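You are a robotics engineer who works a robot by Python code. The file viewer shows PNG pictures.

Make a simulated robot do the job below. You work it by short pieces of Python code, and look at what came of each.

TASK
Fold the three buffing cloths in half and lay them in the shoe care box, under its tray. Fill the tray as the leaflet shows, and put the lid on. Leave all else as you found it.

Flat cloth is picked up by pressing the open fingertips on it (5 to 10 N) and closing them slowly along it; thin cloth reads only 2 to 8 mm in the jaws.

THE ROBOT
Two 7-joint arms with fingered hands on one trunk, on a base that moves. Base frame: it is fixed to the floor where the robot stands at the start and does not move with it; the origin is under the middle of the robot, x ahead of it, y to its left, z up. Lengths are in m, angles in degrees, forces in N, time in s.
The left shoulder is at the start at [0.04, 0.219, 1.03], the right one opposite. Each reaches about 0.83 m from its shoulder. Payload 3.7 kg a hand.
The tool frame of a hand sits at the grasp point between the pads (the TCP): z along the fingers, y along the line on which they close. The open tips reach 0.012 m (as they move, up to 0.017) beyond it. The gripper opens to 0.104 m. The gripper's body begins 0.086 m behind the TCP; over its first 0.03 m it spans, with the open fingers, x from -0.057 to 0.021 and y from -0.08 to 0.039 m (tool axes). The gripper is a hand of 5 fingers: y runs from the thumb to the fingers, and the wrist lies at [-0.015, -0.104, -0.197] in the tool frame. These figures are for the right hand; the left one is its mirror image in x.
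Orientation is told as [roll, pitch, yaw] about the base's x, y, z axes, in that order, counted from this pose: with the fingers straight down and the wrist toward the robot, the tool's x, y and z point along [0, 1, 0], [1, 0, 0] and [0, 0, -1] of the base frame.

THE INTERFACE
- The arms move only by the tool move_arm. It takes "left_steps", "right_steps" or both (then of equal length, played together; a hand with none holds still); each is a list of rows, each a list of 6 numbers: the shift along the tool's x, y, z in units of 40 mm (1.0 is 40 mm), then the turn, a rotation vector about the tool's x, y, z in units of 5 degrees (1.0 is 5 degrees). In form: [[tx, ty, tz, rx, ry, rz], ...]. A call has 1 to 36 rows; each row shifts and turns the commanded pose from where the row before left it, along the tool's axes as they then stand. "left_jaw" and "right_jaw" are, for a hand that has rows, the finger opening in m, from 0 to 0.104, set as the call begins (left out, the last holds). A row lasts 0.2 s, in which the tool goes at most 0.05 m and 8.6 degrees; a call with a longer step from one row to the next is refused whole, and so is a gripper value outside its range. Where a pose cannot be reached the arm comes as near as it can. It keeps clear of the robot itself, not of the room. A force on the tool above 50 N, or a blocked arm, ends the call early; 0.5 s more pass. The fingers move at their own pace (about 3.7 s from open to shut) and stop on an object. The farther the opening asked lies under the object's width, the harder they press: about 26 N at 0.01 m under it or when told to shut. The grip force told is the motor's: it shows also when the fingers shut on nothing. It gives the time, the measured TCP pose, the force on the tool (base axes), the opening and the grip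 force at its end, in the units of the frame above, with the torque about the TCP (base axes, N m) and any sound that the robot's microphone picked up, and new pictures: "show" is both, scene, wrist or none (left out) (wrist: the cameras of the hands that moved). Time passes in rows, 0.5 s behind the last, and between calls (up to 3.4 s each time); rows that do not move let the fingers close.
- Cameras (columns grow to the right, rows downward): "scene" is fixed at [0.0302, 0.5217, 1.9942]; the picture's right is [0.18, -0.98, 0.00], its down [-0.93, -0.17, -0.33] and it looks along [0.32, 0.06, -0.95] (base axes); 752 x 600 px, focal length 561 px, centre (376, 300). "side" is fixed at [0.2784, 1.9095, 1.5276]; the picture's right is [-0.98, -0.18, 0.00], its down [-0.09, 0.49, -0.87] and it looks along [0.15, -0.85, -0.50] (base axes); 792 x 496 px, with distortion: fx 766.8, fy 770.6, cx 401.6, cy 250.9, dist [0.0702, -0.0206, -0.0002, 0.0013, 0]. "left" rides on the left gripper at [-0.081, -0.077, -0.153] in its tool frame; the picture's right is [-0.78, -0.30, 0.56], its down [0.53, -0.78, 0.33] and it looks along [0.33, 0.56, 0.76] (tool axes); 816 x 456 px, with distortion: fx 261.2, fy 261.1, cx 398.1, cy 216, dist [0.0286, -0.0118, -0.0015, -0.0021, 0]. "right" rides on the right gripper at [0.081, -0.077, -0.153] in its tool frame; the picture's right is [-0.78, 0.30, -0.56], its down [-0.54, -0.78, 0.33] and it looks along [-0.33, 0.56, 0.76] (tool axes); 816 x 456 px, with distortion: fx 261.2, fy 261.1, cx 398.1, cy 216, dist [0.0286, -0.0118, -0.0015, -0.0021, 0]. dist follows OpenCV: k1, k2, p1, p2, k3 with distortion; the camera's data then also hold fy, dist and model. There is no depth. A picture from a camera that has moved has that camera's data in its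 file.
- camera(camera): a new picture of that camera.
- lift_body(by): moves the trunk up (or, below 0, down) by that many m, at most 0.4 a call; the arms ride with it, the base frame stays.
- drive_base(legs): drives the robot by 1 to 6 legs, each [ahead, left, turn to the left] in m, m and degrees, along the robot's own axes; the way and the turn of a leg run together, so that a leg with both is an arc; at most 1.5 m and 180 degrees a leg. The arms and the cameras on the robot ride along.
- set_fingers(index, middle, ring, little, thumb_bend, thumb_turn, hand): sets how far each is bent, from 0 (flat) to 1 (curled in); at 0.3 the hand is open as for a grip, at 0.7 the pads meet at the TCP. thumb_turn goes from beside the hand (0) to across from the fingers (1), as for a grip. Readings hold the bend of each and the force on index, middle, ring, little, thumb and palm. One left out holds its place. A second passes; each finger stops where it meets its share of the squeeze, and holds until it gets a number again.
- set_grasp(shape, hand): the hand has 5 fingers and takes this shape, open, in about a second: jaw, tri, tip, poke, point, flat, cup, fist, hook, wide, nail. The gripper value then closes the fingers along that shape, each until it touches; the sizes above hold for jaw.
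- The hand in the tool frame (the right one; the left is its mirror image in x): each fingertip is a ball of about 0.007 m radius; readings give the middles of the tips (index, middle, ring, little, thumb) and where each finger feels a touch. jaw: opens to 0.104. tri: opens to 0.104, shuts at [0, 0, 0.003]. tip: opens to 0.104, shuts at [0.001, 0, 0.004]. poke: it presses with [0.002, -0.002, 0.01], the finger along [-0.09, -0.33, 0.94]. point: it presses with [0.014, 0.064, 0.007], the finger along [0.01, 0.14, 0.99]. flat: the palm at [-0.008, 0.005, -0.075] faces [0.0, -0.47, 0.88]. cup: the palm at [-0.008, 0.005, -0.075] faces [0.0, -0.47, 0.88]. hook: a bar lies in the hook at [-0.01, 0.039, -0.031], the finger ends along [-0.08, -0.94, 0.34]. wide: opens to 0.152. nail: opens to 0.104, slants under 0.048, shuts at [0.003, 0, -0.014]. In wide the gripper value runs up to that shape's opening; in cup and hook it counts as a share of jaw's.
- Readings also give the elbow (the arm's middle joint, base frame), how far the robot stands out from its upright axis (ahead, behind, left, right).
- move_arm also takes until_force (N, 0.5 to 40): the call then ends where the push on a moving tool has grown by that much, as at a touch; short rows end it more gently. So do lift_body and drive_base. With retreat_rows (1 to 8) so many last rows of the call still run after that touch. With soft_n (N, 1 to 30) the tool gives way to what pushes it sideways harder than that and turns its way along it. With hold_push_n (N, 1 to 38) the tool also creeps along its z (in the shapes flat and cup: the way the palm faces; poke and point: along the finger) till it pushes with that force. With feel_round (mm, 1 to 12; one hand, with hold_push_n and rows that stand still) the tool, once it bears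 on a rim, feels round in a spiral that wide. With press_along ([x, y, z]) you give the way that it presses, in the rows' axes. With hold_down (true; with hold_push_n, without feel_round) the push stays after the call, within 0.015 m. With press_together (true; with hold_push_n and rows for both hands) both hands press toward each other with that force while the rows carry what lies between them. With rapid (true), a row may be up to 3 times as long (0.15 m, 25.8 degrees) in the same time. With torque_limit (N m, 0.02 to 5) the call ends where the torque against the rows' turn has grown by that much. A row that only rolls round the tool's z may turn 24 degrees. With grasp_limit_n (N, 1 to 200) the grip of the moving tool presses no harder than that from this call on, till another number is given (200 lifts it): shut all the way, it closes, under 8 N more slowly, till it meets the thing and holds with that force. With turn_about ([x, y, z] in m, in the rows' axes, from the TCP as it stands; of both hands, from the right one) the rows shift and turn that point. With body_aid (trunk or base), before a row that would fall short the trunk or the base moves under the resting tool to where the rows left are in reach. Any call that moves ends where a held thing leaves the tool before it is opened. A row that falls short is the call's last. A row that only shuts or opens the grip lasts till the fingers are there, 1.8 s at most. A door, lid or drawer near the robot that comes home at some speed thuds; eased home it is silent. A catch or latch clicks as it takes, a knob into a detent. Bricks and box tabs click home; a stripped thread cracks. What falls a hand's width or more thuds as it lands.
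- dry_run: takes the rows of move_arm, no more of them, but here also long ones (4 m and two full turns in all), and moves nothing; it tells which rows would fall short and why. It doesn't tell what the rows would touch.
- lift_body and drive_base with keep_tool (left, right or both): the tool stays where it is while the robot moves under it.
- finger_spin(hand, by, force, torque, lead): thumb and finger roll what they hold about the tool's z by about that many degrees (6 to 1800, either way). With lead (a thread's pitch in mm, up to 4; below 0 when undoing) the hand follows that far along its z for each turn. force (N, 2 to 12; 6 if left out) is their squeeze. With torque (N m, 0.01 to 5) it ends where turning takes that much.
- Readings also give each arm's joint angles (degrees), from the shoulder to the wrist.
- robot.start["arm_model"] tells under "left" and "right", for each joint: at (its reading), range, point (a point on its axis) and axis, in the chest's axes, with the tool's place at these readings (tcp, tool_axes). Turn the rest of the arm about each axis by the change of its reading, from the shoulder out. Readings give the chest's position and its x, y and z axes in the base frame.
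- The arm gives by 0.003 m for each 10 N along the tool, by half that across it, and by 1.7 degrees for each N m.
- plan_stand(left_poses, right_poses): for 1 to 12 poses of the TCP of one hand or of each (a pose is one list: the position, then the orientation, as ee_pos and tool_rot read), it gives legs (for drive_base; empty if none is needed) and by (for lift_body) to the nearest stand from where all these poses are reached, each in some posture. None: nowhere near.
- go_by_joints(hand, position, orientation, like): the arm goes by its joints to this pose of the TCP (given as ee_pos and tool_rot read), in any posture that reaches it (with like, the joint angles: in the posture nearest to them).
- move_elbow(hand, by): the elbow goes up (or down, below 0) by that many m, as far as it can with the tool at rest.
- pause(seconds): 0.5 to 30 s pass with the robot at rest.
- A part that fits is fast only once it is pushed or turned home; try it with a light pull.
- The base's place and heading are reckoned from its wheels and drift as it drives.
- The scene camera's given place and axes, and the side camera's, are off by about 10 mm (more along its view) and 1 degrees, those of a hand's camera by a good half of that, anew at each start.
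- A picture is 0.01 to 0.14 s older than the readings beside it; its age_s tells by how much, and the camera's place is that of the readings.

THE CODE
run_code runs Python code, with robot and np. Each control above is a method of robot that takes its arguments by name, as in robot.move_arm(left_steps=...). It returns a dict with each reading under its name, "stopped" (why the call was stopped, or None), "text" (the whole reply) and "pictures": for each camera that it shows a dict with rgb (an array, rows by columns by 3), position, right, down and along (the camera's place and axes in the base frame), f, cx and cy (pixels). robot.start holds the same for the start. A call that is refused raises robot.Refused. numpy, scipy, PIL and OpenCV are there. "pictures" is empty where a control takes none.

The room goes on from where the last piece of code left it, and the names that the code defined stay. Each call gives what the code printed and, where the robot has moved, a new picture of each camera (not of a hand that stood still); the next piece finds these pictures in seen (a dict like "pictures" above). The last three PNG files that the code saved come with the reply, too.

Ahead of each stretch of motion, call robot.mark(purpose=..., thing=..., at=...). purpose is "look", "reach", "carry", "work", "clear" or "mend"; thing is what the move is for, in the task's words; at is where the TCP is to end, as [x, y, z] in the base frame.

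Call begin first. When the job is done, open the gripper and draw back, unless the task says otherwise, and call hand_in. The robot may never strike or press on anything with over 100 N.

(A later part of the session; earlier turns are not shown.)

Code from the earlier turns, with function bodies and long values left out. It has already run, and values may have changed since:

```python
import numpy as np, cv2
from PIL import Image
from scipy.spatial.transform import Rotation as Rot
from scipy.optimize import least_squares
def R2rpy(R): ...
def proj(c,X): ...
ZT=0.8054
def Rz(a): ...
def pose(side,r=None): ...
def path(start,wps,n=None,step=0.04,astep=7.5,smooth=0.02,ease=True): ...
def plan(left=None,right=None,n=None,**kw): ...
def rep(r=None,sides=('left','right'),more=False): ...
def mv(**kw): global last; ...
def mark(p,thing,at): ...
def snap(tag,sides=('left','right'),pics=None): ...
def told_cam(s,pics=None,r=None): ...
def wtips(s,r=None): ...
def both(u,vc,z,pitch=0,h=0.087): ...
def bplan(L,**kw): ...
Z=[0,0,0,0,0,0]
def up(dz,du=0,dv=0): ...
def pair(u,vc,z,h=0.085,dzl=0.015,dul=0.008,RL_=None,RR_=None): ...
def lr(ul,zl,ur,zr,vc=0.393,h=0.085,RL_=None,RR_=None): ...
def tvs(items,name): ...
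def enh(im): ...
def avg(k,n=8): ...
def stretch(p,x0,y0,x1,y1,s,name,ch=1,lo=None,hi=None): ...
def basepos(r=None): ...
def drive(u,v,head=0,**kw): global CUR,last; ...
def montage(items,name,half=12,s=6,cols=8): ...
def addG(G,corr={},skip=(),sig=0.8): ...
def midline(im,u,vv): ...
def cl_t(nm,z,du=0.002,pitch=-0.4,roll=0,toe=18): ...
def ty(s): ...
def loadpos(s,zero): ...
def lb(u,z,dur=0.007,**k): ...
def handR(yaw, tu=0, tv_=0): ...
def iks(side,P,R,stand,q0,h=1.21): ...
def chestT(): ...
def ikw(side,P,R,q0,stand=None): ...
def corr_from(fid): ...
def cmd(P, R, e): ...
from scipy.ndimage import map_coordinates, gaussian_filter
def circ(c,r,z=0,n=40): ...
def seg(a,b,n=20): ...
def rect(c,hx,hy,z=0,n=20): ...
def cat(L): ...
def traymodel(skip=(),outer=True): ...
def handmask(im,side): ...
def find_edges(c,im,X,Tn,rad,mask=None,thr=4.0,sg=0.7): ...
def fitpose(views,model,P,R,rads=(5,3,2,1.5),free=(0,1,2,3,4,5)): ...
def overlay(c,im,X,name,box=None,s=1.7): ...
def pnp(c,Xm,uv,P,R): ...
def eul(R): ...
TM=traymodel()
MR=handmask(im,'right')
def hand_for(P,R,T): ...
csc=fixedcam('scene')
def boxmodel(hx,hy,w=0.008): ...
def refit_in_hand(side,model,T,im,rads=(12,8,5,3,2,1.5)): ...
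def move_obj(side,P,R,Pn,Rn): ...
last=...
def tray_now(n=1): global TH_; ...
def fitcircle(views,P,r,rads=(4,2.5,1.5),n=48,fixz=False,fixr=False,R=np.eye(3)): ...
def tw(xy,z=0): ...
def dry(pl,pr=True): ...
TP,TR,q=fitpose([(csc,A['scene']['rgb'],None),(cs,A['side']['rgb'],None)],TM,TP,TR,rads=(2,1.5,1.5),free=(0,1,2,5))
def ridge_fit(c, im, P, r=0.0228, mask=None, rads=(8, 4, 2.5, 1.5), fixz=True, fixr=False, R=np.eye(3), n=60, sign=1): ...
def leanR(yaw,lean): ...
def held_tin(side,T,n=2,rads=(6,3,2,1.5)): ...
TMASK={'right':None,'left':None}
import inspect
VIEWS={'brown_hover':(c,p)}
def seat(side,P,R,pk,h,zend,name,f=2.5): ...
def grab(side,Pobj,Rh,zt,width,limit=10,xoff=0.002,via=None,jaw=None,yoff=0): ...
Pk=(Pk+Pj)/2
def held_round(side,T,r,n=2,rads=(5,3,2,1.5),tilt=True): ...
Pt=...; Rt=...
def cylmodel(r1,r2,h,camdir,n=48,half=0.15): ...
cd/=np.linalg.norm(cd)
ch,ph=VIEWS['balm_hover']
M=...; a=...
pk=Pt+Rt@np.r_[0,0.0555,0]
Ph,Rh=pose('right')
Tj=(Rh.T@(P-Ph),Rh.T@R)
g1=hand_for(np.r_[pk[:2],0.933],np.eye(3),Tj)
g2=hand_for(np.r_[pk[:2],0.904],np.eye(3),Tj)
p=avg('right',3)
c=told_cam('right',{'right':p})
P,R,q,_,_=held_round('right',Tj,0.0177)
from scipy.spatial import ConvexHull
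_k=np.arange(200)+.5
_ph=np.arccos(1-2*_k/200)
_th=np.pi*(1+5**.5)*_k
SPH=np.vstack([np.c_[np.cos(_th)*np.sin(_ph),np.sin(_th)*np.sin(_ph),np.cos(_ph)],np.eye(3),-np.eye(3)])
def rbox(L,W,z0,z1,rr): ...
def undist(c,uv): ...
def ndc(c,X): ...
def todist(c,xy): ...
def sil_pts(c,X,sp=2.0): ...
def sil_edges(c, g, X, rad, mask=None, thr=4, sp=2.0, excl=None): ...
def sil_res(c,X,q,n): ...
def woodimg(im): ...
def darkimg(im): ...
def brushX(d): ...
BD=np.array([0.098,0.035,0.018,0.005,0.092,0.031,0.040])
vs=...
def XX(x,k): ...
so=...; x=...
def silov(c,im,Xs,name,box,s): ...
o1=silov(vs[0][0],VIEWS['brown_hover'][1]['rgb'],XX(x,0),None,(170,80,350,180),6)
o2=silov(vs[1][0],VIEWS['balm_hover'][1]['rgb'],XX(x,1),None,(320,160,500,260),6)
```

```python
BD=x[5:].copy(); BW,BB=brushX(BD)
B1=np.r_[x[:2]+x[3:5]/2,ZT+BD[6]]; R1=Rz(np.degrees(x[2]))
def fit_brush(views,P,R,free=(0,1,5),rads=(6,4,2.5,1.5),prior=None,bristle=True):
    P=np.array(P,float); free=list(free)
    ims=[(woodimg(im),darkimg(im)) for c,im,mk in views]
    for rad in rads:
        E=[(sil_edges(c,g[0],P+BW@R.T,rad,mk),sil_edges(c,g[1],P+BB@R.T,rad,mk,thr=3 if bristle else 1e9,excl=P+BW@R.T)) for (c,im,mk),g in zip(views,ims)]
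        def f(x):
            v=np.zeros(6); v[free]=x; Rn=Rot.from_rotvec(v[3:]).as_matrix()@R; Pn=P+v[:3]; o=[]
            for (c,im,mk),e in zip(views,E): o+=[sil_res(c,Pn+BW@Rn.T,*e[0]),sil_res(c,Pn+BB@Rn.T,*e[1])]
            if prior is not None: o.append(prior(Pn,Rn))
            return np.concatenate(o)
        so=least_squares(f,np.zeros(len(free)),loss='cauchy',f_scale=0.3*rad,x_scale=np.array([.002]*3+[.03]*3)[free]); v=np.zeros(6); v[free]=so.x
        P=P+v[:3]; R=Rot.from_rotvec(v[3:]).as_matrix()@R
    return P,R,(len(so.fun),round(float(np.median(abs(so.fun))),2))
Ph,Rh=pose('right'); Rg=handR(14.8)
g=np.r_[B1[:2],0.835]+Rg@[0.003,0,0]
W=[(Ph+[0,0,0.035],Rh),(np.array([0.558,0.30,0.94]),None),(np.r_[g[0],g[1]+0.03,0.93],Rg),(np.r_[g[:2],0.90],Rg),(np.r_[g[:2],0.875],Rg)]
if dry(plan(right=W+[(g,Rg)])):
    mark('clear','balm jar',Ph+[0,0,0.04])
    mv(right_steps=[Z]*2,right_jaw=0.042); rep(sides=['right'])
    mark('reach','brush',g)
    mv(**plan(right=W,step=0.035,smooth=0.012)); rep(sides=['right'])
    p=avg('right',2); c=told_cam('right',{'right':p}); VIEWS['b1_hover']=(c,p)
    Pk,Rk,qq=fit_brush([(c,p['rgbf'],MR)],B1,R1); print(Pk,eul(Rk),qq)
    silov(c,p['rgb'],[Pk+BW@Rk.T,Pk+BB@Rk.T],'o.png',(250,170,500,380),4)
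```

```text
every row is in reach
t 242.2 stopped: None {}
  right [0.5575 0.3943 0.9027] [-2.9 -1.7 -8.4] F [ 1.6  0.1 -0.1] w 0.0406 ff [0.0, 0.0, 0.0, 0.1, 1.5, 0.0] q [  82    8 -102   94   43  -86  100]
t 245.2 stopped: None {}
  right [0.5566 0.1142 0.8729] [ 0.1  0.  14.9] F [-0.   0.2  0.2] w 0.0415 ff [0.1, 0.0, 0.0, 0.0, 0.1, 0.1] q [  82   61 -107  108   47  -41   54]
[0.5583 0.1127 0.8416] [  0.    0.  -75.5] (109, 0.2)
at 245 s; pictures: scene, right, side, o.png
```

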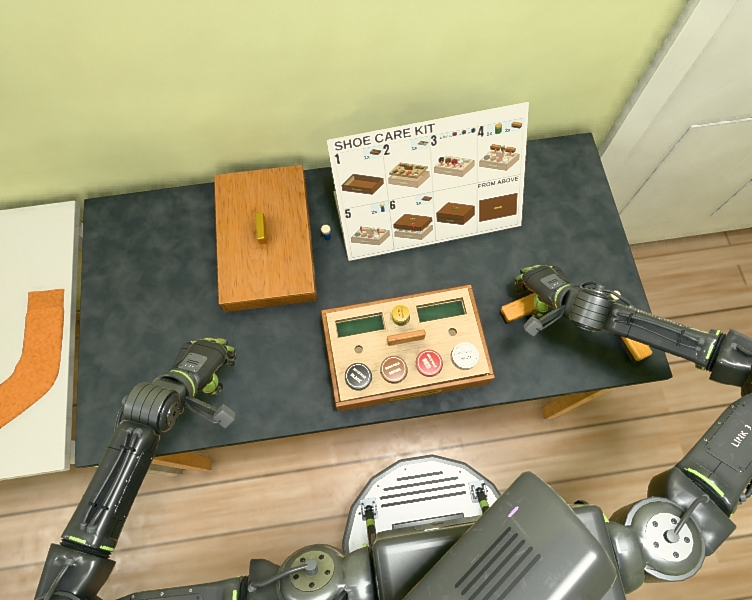

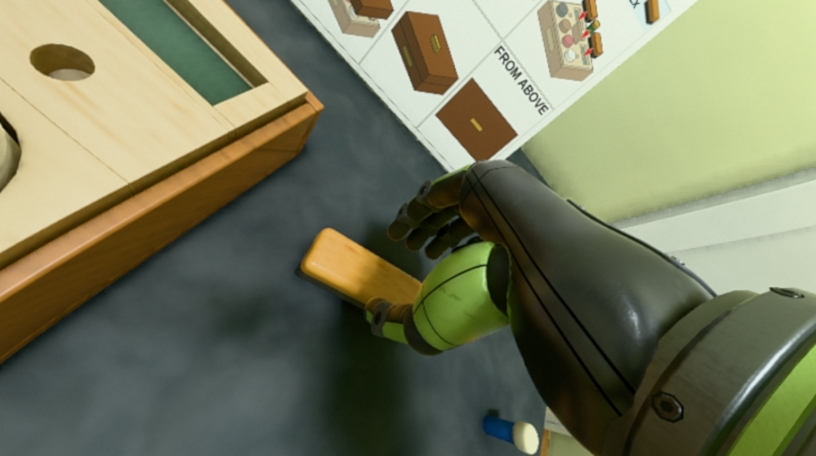

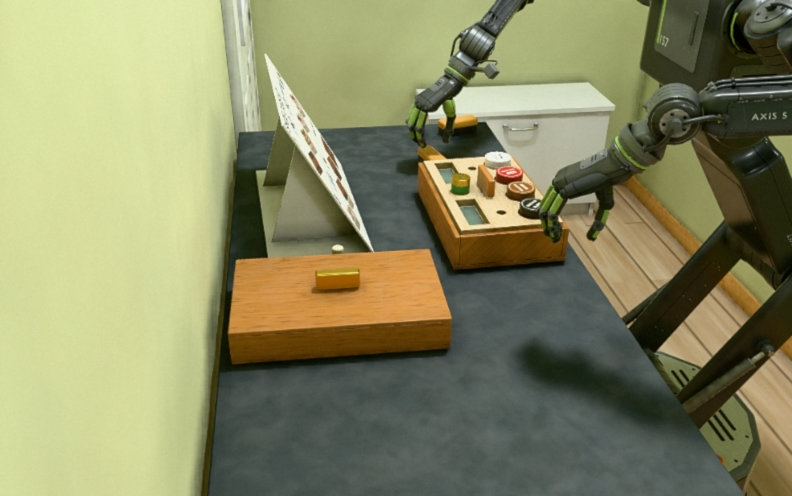

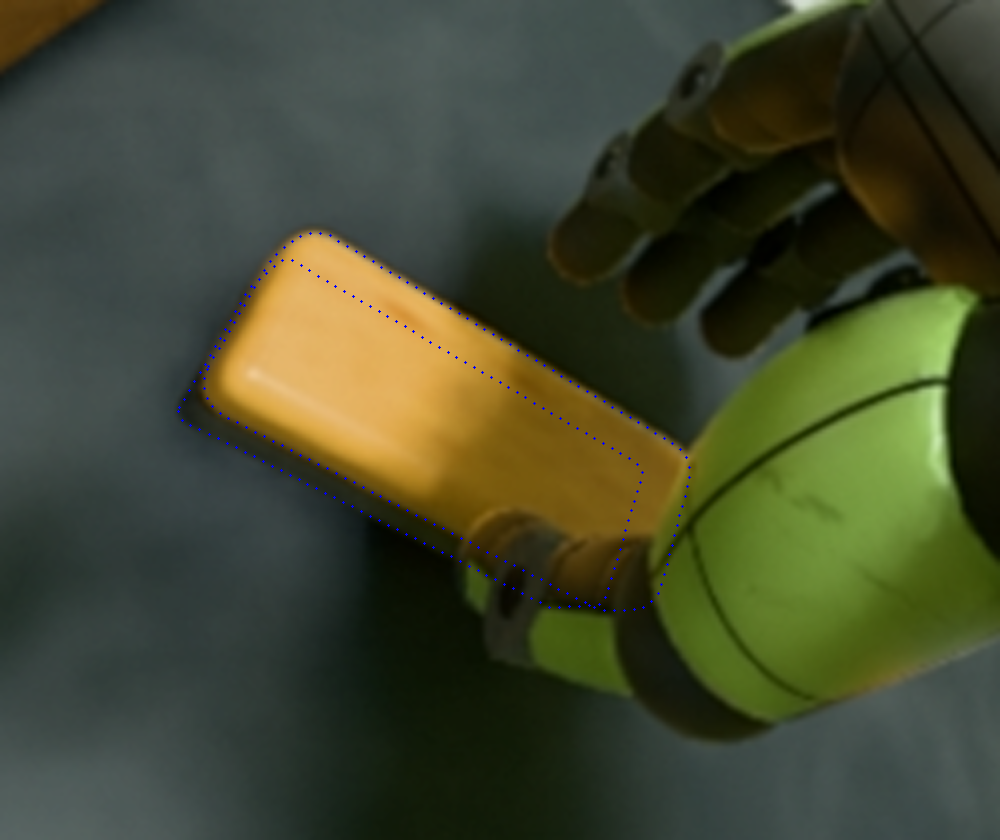

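```python
Rg=handR(14.6)
T=grab('right',Pk,Rg,0.835,0.026,jaw=0.054,xoff=0.003); Ph,Rh=pose('right'); Tb=(T[0],Rh.T@Rk)
def zprior(side,T,sz=0.001,sa=0.03):
    Ph,Rh=pose(side); Pp=Ph+Rh@T[0]; Rp=Rh@T[1]
    return lambda P,R: np.r_[((P-Pp)@Rh[:,2])/sz*0.5,Rot.from_matrix(R@Rp.T).as_rotvec()[:2]/sa*0.3]
p=avg('right',2); c=told_cam('right',{'right':p})
P,R,qq=fit_brush([(c,p['rgbf'],MR)],Pk,Rk,free=range(6),rads=(10,6,4,2.5,1.5),prior=zprior('right',Tb)); print(P,eul(R),qq)
silov(c,p['rgb'],[P+BW@R.T,P+BB@R.T],'o.png',(250,170,500,380),4)
```

```text
t 247.4 stopped: None {}
  right [0.5576 0.1154 0.836 ] [ 0.1  0.  14.8] F [ 0.1 -0.   0.2] w 0.0326 ff [5.2, 1.9, 2.1, 0.0, 9.3, 0.0] q [  76   58 -106  104   41  -38   57]
     tips [[0.0062, 0.0228, 0.0039], [-0.0113, 0.0243, 0.0029], [-0.0264, 0.0217, 0.0001], [-0.0429, 0.0208, -0.0116], [0.0017, -0.0227, 0.0024]] T [-0.01, 0.0, 0.0] grip 9.9
[0.5601 0.1131 0.8415] [ -0.8   1.6 -77.6] (115, 0.03)
at 247 s; pictures: scene, right, side, o.png
```

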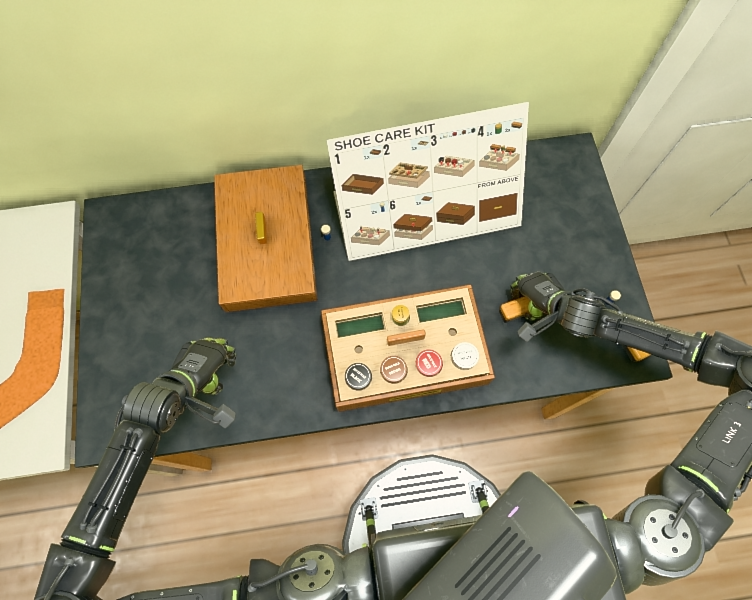

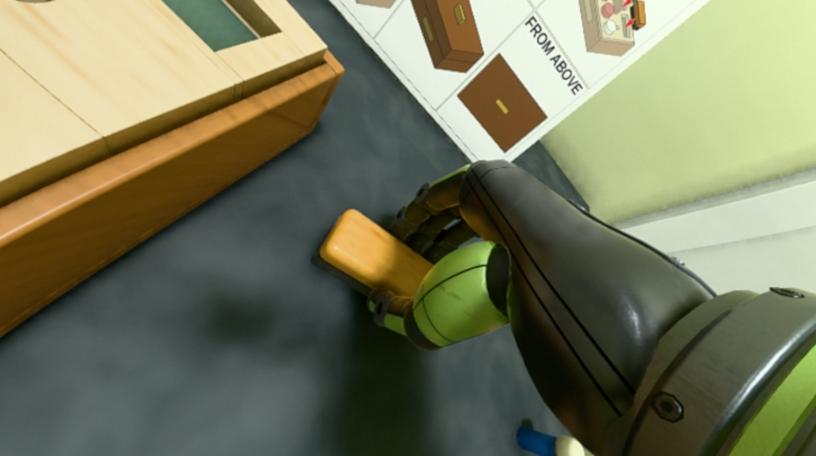

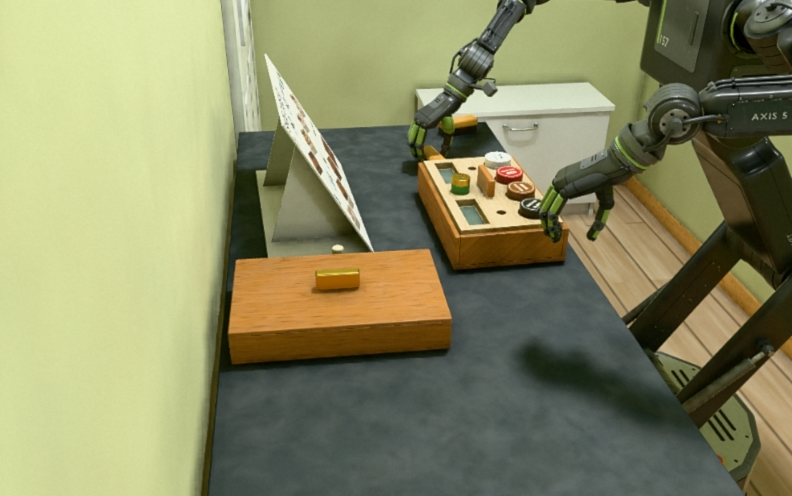

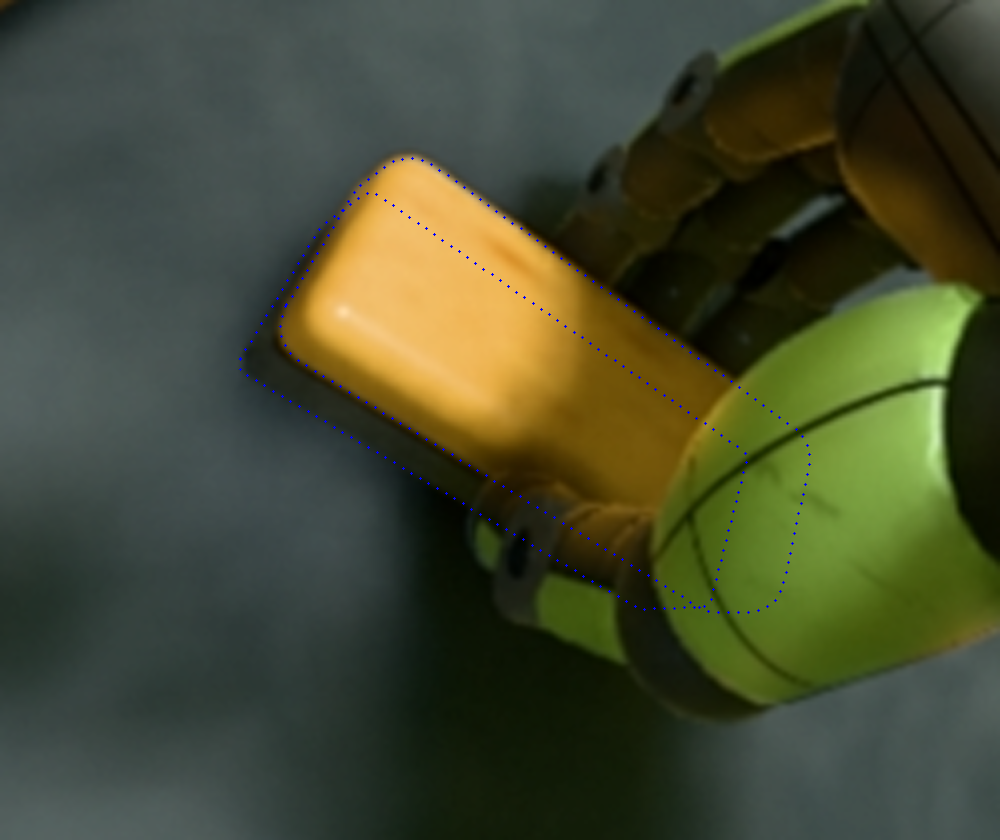

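```python
Ph,Rh=pose('right'); Tb=(Rh.T@(P-Ph),Rh.T@R)
hov,Rp=hand_for(tw((-0.087,0.0555),0.0516),TR,Tb); print(hov,R2rpy(Rp))
mark('carry','brush',hov+[0,0,-0.026])
pl=plan(right=[(Ph+[0,0,0.06],Rh),(Ph+[0,0.04,0.125],Rh),(np.array([0.557,0.30,0.972]),None),(hov+[0,-0.012,0.044],Rp),(hov+[0,0,0.02],Rp),(hov,Rp)],step=0.04,smooth=0.012)
def look_brush(slot):
    p=avg('right',3); c=told_cam('right',{'right':p}); Ph,Rh=pose('right')
    P,R,qq=fit_brush([(c,p['rgbf'],MR)],Ph+Rh@Tb[0],Rh@Tb[1],free=range(6),rads=(8,5,3,2,1.5),prior=zprior('right',Tb)); print('brush',P,eul(R),qq,'foot',P-R[:,2]*BD[6])
    Pt,Rt,qq=fitpose([(c,p['rgb'],MR)],traymodel(skip=('black','brown','red','white','balm','sL','sR')),TP,TR,rads=(5,3,2,1.5)); print('tray',Pt,eul(Rt),qq,'slot',Pt+Rt@np.r_[slot,0.0555,0])
    o=silov(c,p['rgb'],[P+BW@R.T,P+BB@R.T],None,(200,130,500,400),3.5); o2=overlay(c,p['rgb'],Pt+TM[0]@Rt.T,None,(200,130,500,400),3.5)
    Image.fromarray(np.where((o2==[0,0,255]).all(2)[...,None],np.array([255,0,0],np.uint8),o)).save('o.png')
    return P,R,Pt,Rt,c,p
if dry(pl):
    mv(**pl); rep(sides=['right'],more=True)
    P,R,Pt,Rt,c,p=look_brush(-0.087)
```

```text
[0.5522 0.48   0.9255] [-1.5785 -0.6949  4.709 ]
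every row is in reach
t 250.9 stopped: None {}
  right [0.5541 0.4801 0.9249] [-1.5 -0.8  4.5] F [ 0.2  0.  -0.3] w 0.0319 ff [5.0, 2.3, 2.3, 0.0, 9.7, 0.0] q [ 82  -1 -98  85  44 -80  88]
     tips [[0.0062, 0.0228, 0.0039], [-0.0115, 0.0231, 0.0034], [-0.027, 0.0227, 0.0001], [-0.0429, 0.0208, -0.0116], [-0.0004, -0.0227, 0.0026]] T [-0.02, 0.04, -0.01] grip 9.8
brush [0.5506 0.4794 0.9363] [ 12.5  -8.7 -90.1] (96, 0.12) foot [0.5594 0.4734 0.8971]
tray [0.5018 0.3889 0.8795] [ -1.1  -0.2 -87.8] (68, 0.01) slot [0.5539 0.478  0.8782]
at 251 s; pictures: scene, right, side, o.png
```

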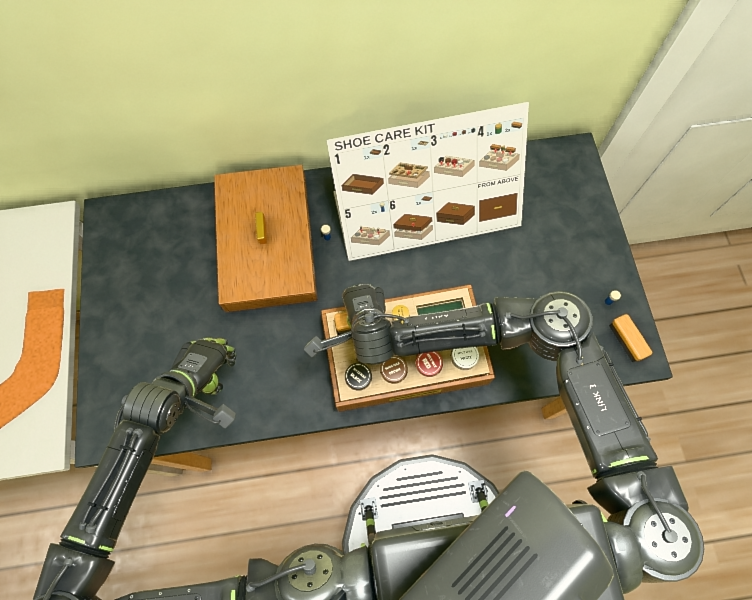

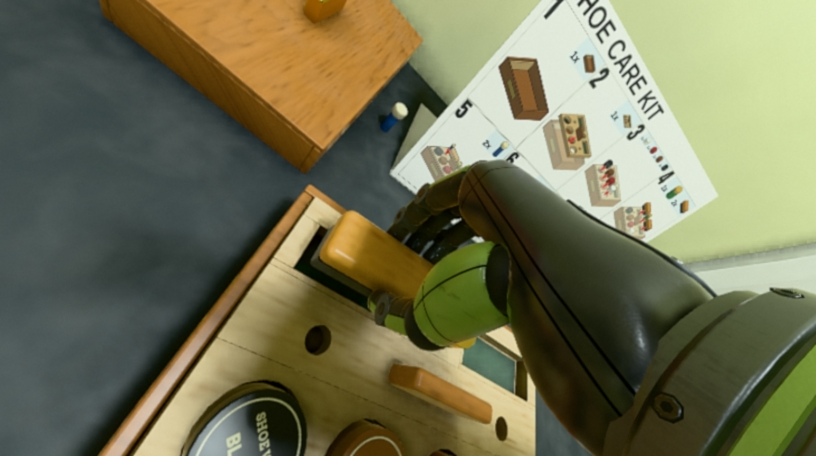

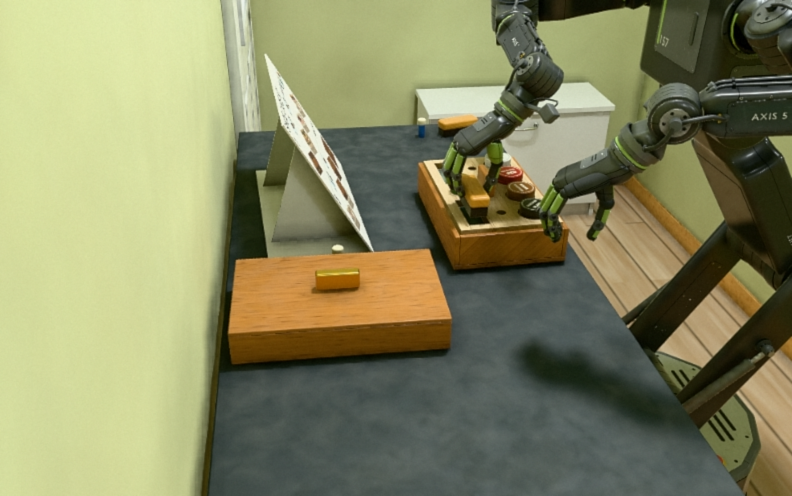

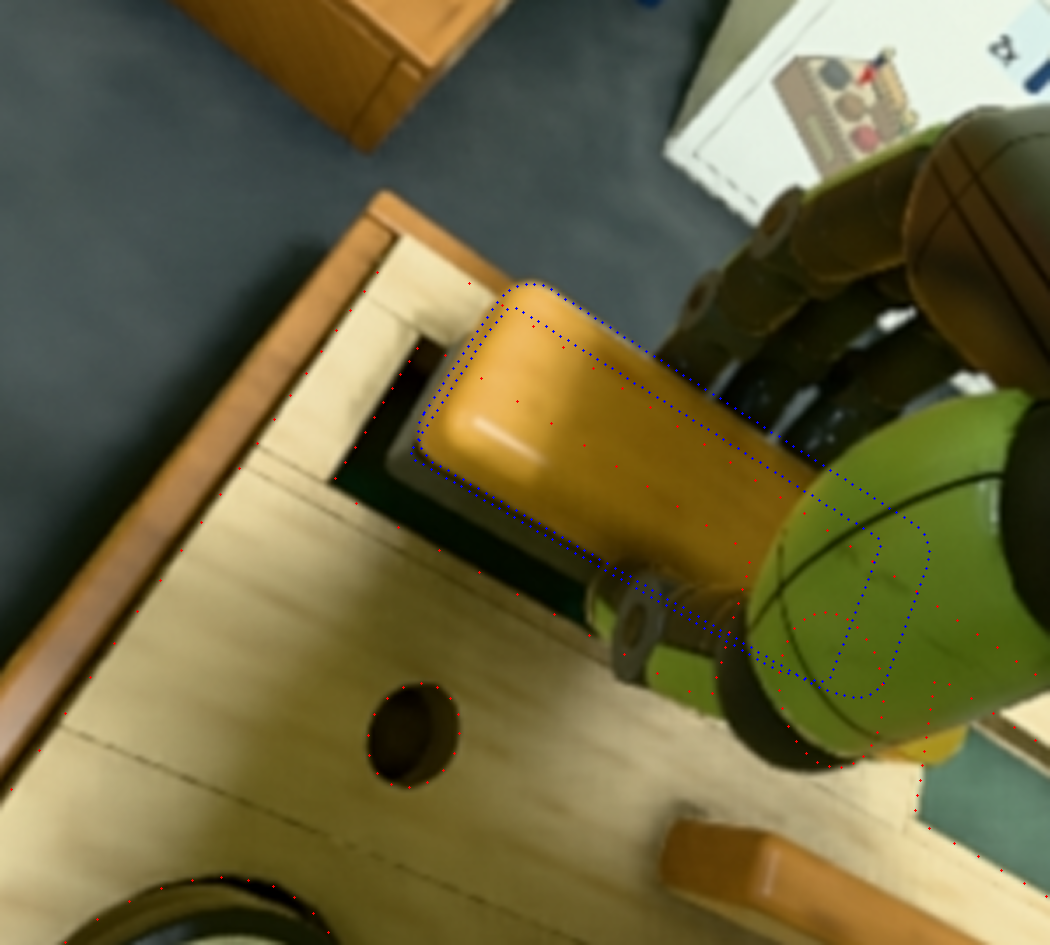

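```python
exec(inspect.getsource(sil_edges).replace("excl=None):","excl=None,both=False):").replace("ss=s[2:-2]\n","ss=s[2:-2]\n    if both: d=abs(d)\n"))
def fit_brush(views,P,R,free=(0,1,5),rads=(6,4,2.5,1.5),prior=None,both=False):
    P=np.array(P,float); free=list(free)
    ims=[(woodimg(im),darkimg(im)) for c,im,mk in views]
    for rad in rads:
        E=[(sil_edges(c,g[0],P+BW@R.T,rad,mk),sil_edges(c,g[1],P+BB@R.T,min(rad,3),mk,thr=3,excl=P+BW@R.T,both=both)) for (c,im,mk),g in zip(views,ims)]
        def f(x):
            v=np.zeros(6); v[free]=x; Rn=Rot.from_rotvec(v[3:]).as_matrix()@R; Pn=P+v[:3]; o=[]
            for (c,im,mk),e in zip(views,E): o+=[sil_res(c,Pn+BW@Rn.T,*e[0]),sil_res(c,Pn+BB@Rn.T,*e[1])]
            if prior is not None: o.append(prior(Pn,Rn))
            return np.concatenate(o)
        so=least_squares(f,np.zeros(len(free)),loss='cauchy',f_scale=0.3*rad,x_scale=np.array([.002]*3+[.03]*3)[free]); v=np.zeros(6); v[free]=so.x
        P=P+v[:3]; R=Rot.from_rotvec(v[3:]).as_matrix()@R
    return P,R,(len(so.fun),round(float(np.median(abs(so.fun))),2))
def look_brush(slot):
    p=avg('right',3); c=told_cam('right',{'right':p}); Ph,Rh=pose('right')
    P,R,qq=fit_brush([(c,p['rgbf'],MR)],Ph+Rh@Tb[0],Rh@Tb[1],free=range(6),rads=(4,3,2,1.5),prior=zprior('right',Tb,sz=0.0005,sa=0.015),both=True); print('brush',P,eul(R),qq,'foot',P-R[:,2]*BD[6])
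    Pt,Rt,qq=fitpose([(c,p['rgb'],MR)],traymodel(skip=('black','brown','red','white','balm','sL','sR')),TP,TR,rads=(5,3,2,1.5),free=(0,1,2,5)); print('tray',Pt,eul(Rt),qq,'slot',Pt+Rt@np.r_[slot,0.0555,0])
    o=silov(c,p['rgb'],[P+BW@R.T,P+BB@R.T],None,(200,130,500,400),3.5); o2=overlay(c,p['rgb'],Pt+TM[0]@Rt.T,None,(200,130,500,400),3.5)
    Image.fromarray(np.where((o2==[0,0,255]).all(2)[...,None],np.array([255,0,0],np.uint8),o)).save('o.png')
    return P,R,Pt,Rt,c,p
P,R,Pt,Rt,c,p=look_brush(-0.087)
```

```text
brush [0.5555 0.4773 0.9304] [  0.5   0.1 -86.9] (123, 0.1) foot [0.5558 0.4774 0.8898]
tray [0.5018 0.3889 0.8797] [  0.    0.  -87.7] (68, 0.05) slot [0.5538 0.4781 0.8797]
at 251 s; pictures: o.png
```

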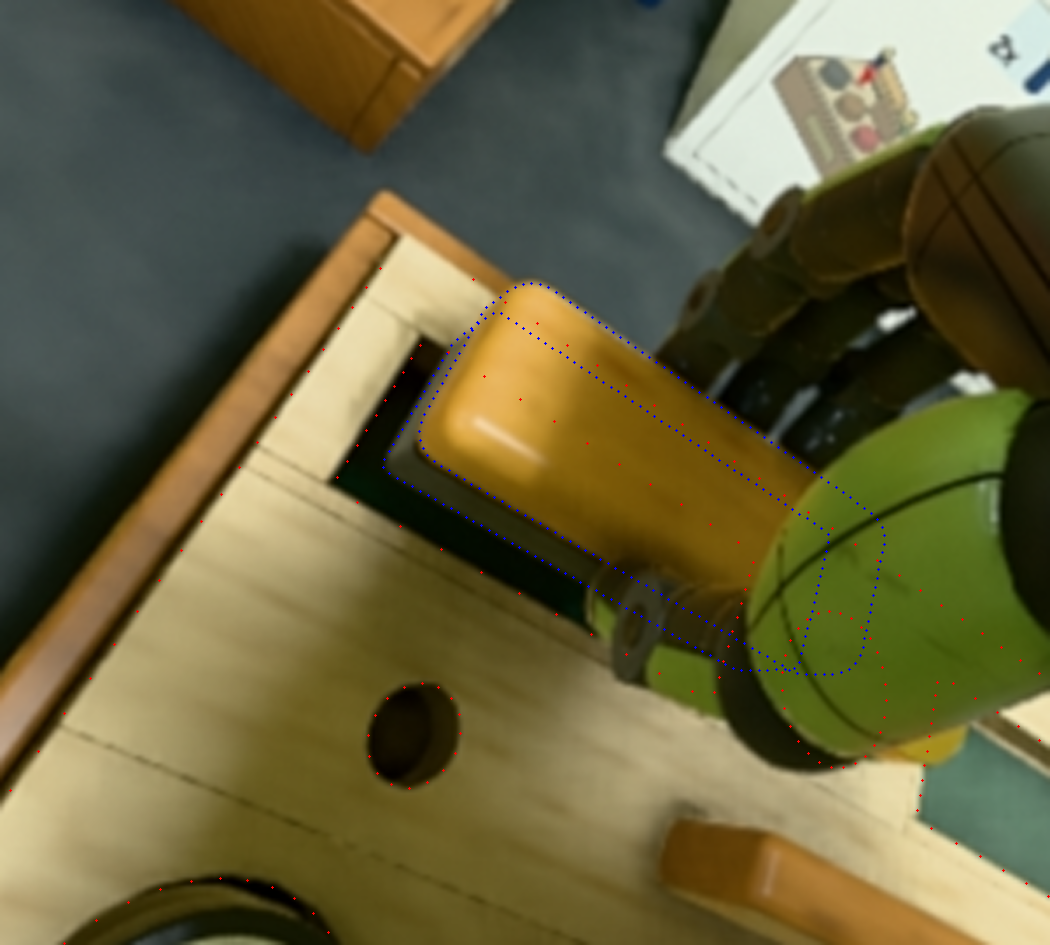

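```python
def seat_obj(side,P,R,Pn,Rn,zend,f=2.5,step=0.005):
    Ph,Rh=pose(side); T=(Rh.T@(P-Ph),Rh.T@R)
    g1=hand_for(np.r_[Pn[:2],P[2]-0.004],Rn,T); g2=hand_for(np.r_[Pn[:2],zend],Rn,T); print('to',g1[0],R2rpy(g1[1]),g2[0])
    mv(**plan(**{side:[g1,g2]},step=step,astep=2,smooth=0.001),until_force=f); rep(sides=[side],more=True); return T
Tb=seat_obj('right',P,R,Pt+Rt@np.r_[-0.0872,0.0555,0],TR,0.899)
P,R,Pt,Rt,c,p=look_brush(-0.087)
```

```text
to [0.5524 0.4811 0.9209] [-1.6374 -0.3265  3.6923] [0.5524 0.4811 0.8935]
t 253.2 stopped: stopped in row 9 (right hand): the force on the tool changed by as much as was asked; the commanded pose now lies on the row's line, as far along as the tool got {}
  right [0.5524 0.4815 0.8981] [-1.7 -0.4  3.7] F [ 0.1 -0.3  1.7] w 0.0311 ff [4.9, 2.5, 2.1, 0.0, 9.2, 0.1] q [ 74  -2 -93  82  37 -83  85]
     tips [[0.0062, 0.0228, 0.0039], [-0.0115, 0.0231, 0.0034], [-0.0284, 0.0231, 0.0003], [-0.0429, 0.0208, -0.0116], [-0.0004, -0.0227, 0.0026]] T [-0.02, 0.04, -0.02] grip 10.3
brush [0.5534 0.4774 0.9019] [  5.8   3.3 -86.5] (123, 0.03) foot [0.5574 0.48   0.8616]
tray [0.5022 0.3886 0.8794] [  0.    0.  -87.7] (64, 0.22) slot [0.5542 0.4778 0.8794]
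at 253 s; pictures: scene, right, side, o.png
```

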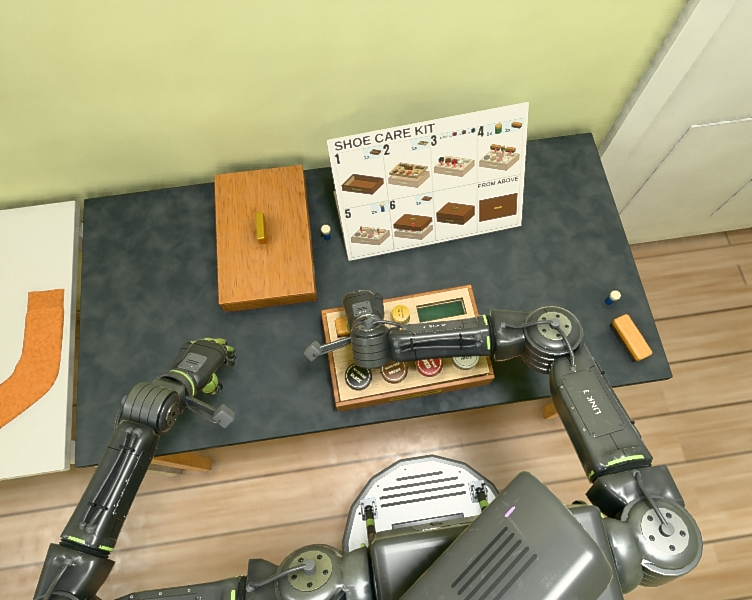

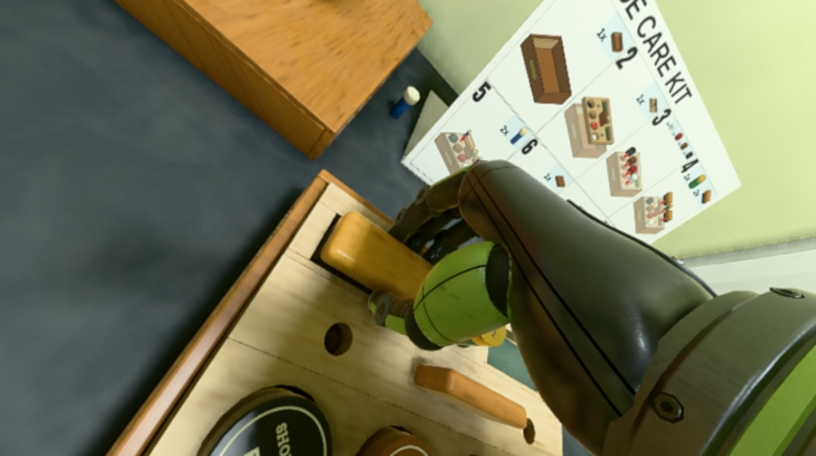

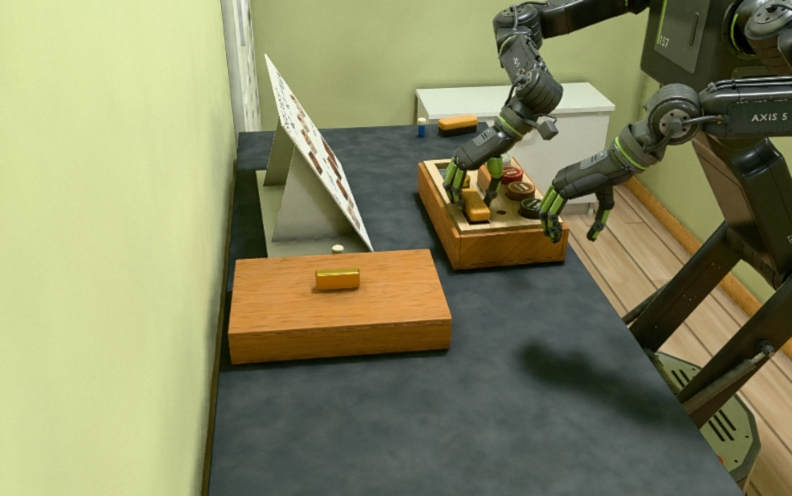

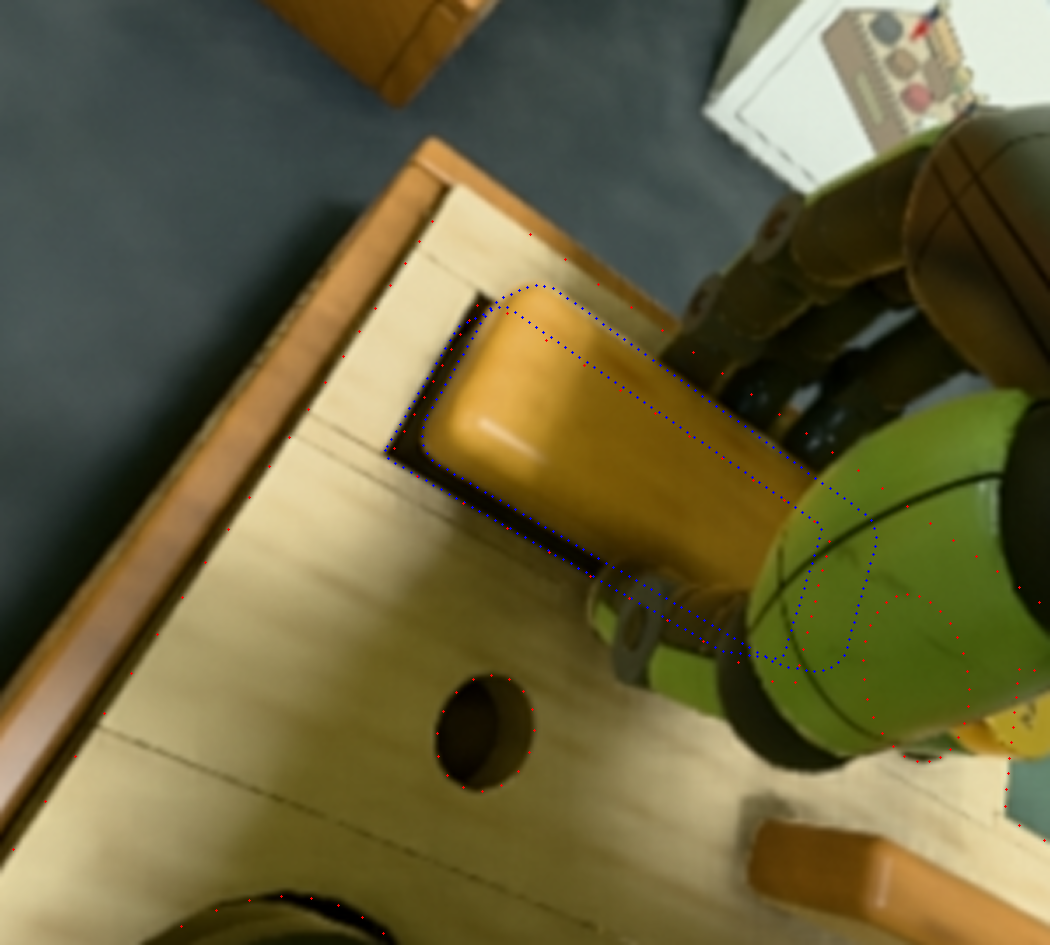

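```python
psc=avg('scene',6)
P2_,R2_,qq=fit_brush([(csc,psc['rgbf'],None)],[0.4525,-0.101,ZT+BD[6]],Rz(13),rads=(4,3,2,1.5)); print(P2_,eul(R2_),qq)
silov(csc,psc['rgb'],[P2_+BW@R2_.T],'o.png',(580,270,680,380),8)
print([ (j['range']) for j in robot.start['arm_model']['right']['joints']] if 'joints' in robot.start['arm_model']['right'] else robot.start['arm_model']['right'])
Ph,Rh=pose('right'); yb=eul(R2_)[2]
for yaw in (yb-90,yb+90):
    Rg=handR(yaw); g=np.r_[P2_[:2],0.835]
    W=[(Ph+[0,0,0.05],Rh),(np.array([0.5,0.2,0.96]),handR(yaw/2)),(np.r_[g[:2],0.93],Rg),(g,Rg)]
    q=np.array(last['right_joint angles'],float)
    for P_,R_ in path((Ph,Rh),W):
        q,e,ea,pts=ikw('right',P_,R_,q)
    print(yaw,np.round(q),e,ea,pts[3]); dry(plan(right=W))
```

```text
[ 0.4528 -0.1037  0.8416] [ 0.   0.  16.4] (90, 0.02)
{'at': [112.87, 15.19, -82.19, 107.25, -101.79, 97.46, -89.99], 'range': [[-66.0, 170.0], [-23.0, 147.0], [-147.0, 147.0], [2.0, 144.0], [-164.0, 164.0], [-115.0, 115.0], [-172.0, 172.0]], 'point': [[0.0393, -0.1528, 0.0003], [0.0393, -0.2213, 0.0001], [0.1239, -0.2463, 0.0358], [0.325, -0.2856, 0.1237], [0.335, -0.1921, 0.1422], [0.318, 0.0051, 0.1635], [0.351, 0.0055, 0.1195]], 'axis': [[0.0, -1.0, -0.0021], [0.3892, 0.002, -0.9211], [0.8889, -0.2629, 0.3751], [-0.4184, -0.133, 0.8985], [-0.0858, 0.9906, 0.1067], [-0.7997, -0.0045, -0.6004], [0.6004, 0.0071, -0.7997]], 'slides': [False, False, False, False, False, False, False], 'tcp': [0.4219, 0.0215, -0.0339], 'tool_axes': [[-0.0077, 1.0, 0.003], [1.0, 0.0077, -0.0017], [-0.0018, 0.003, -1.0]]}
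-73.6 [ 58.  75. -88. 109.  37. -83. 121.] 2.933470860169473e-07 7.079495187245815e-05 [ 0.1882 -0.1557  1.157 ]
every row is in reach
106.4 [  63.   66.  -84.   57.  124.  -86. -124.] 4.947410149097029e-07 0.0001416053785748529 [ 0.2329 -0.136   1.1441]
every row is in reach
at 253 s; pictures: scene, side, o.png
```

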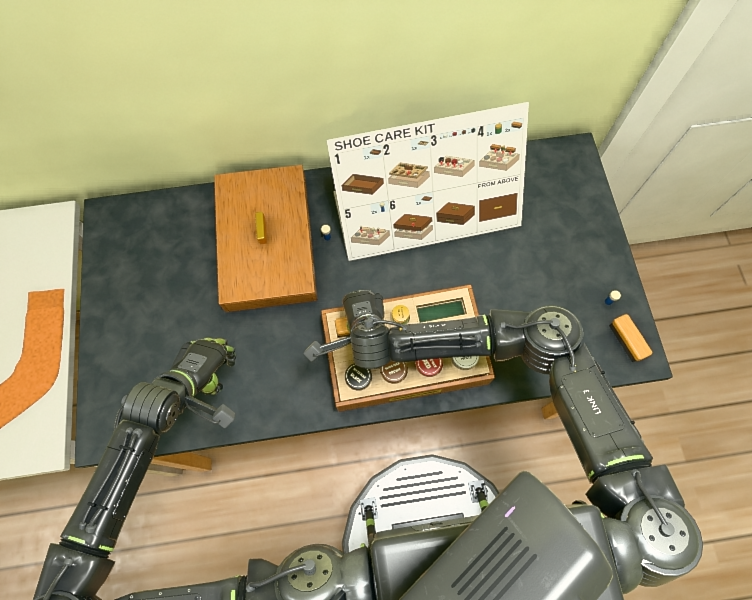

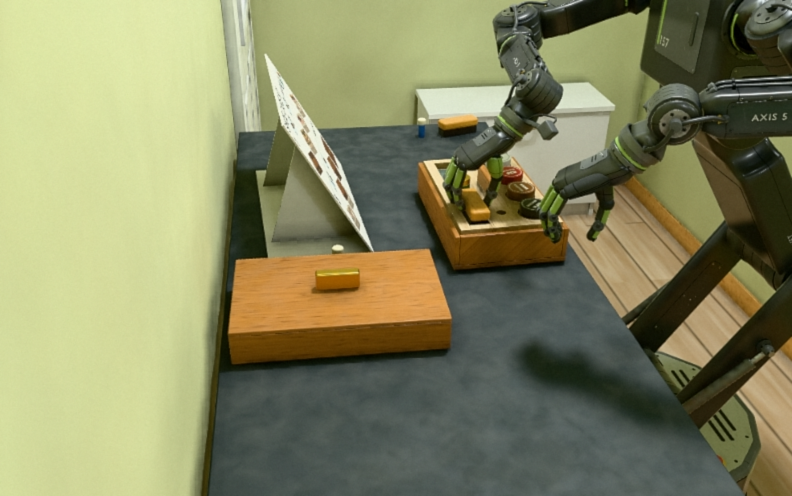

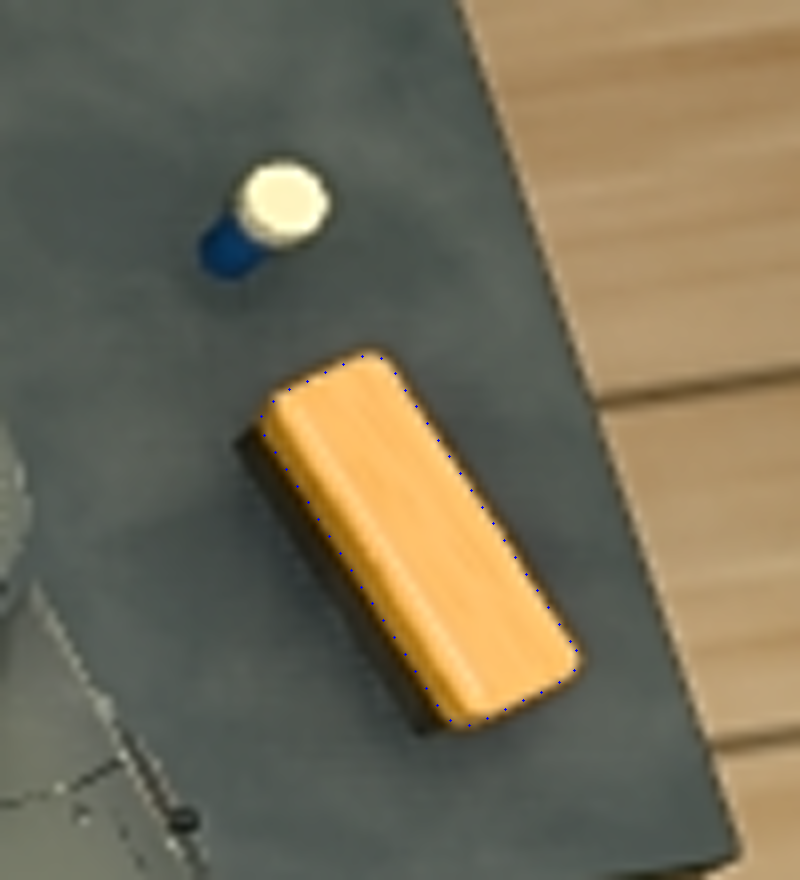

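```python
Ph,Rh=pose('right'); Rg=handR(-73.6); g=np.r_[P2_[:2],0.835]+Rg@[0.003,0,0]
W=[(Ph+[0,0,0.045],Rh),(np.array([0.53,0.2,0.95]),handR(-25)),(np.r_[g[0]+0.005,g[1]+0.03,0.93],Rg),(np.r_[g[:2],0.90],Rg),(np.r_[g[:2],0.875],Rg)]
if dry(plan(right=W+[(g,Rg)])):
    mark('clear','brush',Ph+[0,0,0.045])
    mv(right_steps=[Z]*2,right_jaw=0.046); rep(sides=['right'])
    mark('reach','second brush',g)
    mv(**plan(right=W,step=0.04,smooth=0.012),right_jaw=0.054); rep(sides=['right'])
    p=avg('right',2); c=told_cam('right',{'right':p}); VIEWS['b2_hover']=(c,p)
    Pk,Rk,qq=fit_brush([(c,p['rgbf'],MR)],P2_,Rz(eul(R2_)[2]-180)); print(Pk,eul(Rk),qq)
    silov(c,p['rgb'],[Pk+BW@Rk.T,Pk+BB@Rk.T],'o.png',(200,130,500,380),3.5)
```

```text
every row is in reach
t 254.3 stopped: None {}
  right [0.5522 0.4815 0.8975] [-1.8 -0.4  3.7] F [-0.1  0.   0.4] w 0.0453 ff [0.0, 0.1, 0.1, 0.0, 0.0, 0.0] q [ 74  -2 -93  82  37 -83  85]
t 259.1 stopped: None {}
  right [ 0.4553 -0.1028  0.8761] [ -0.4   0.  -73.7] F [0.1 0.1 0.1] w 0.0526 ff [0.1, 0.0, 0.1, 0.0, 0.1, 0.1] q [ 60  77 -83 112  41 -88 117]
[ 0.4515 -0.1026  0.8416] [   0.     0.  -163.9] (86, 0.04)
at 259 s; pictures: scene, right, side, o.png
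```

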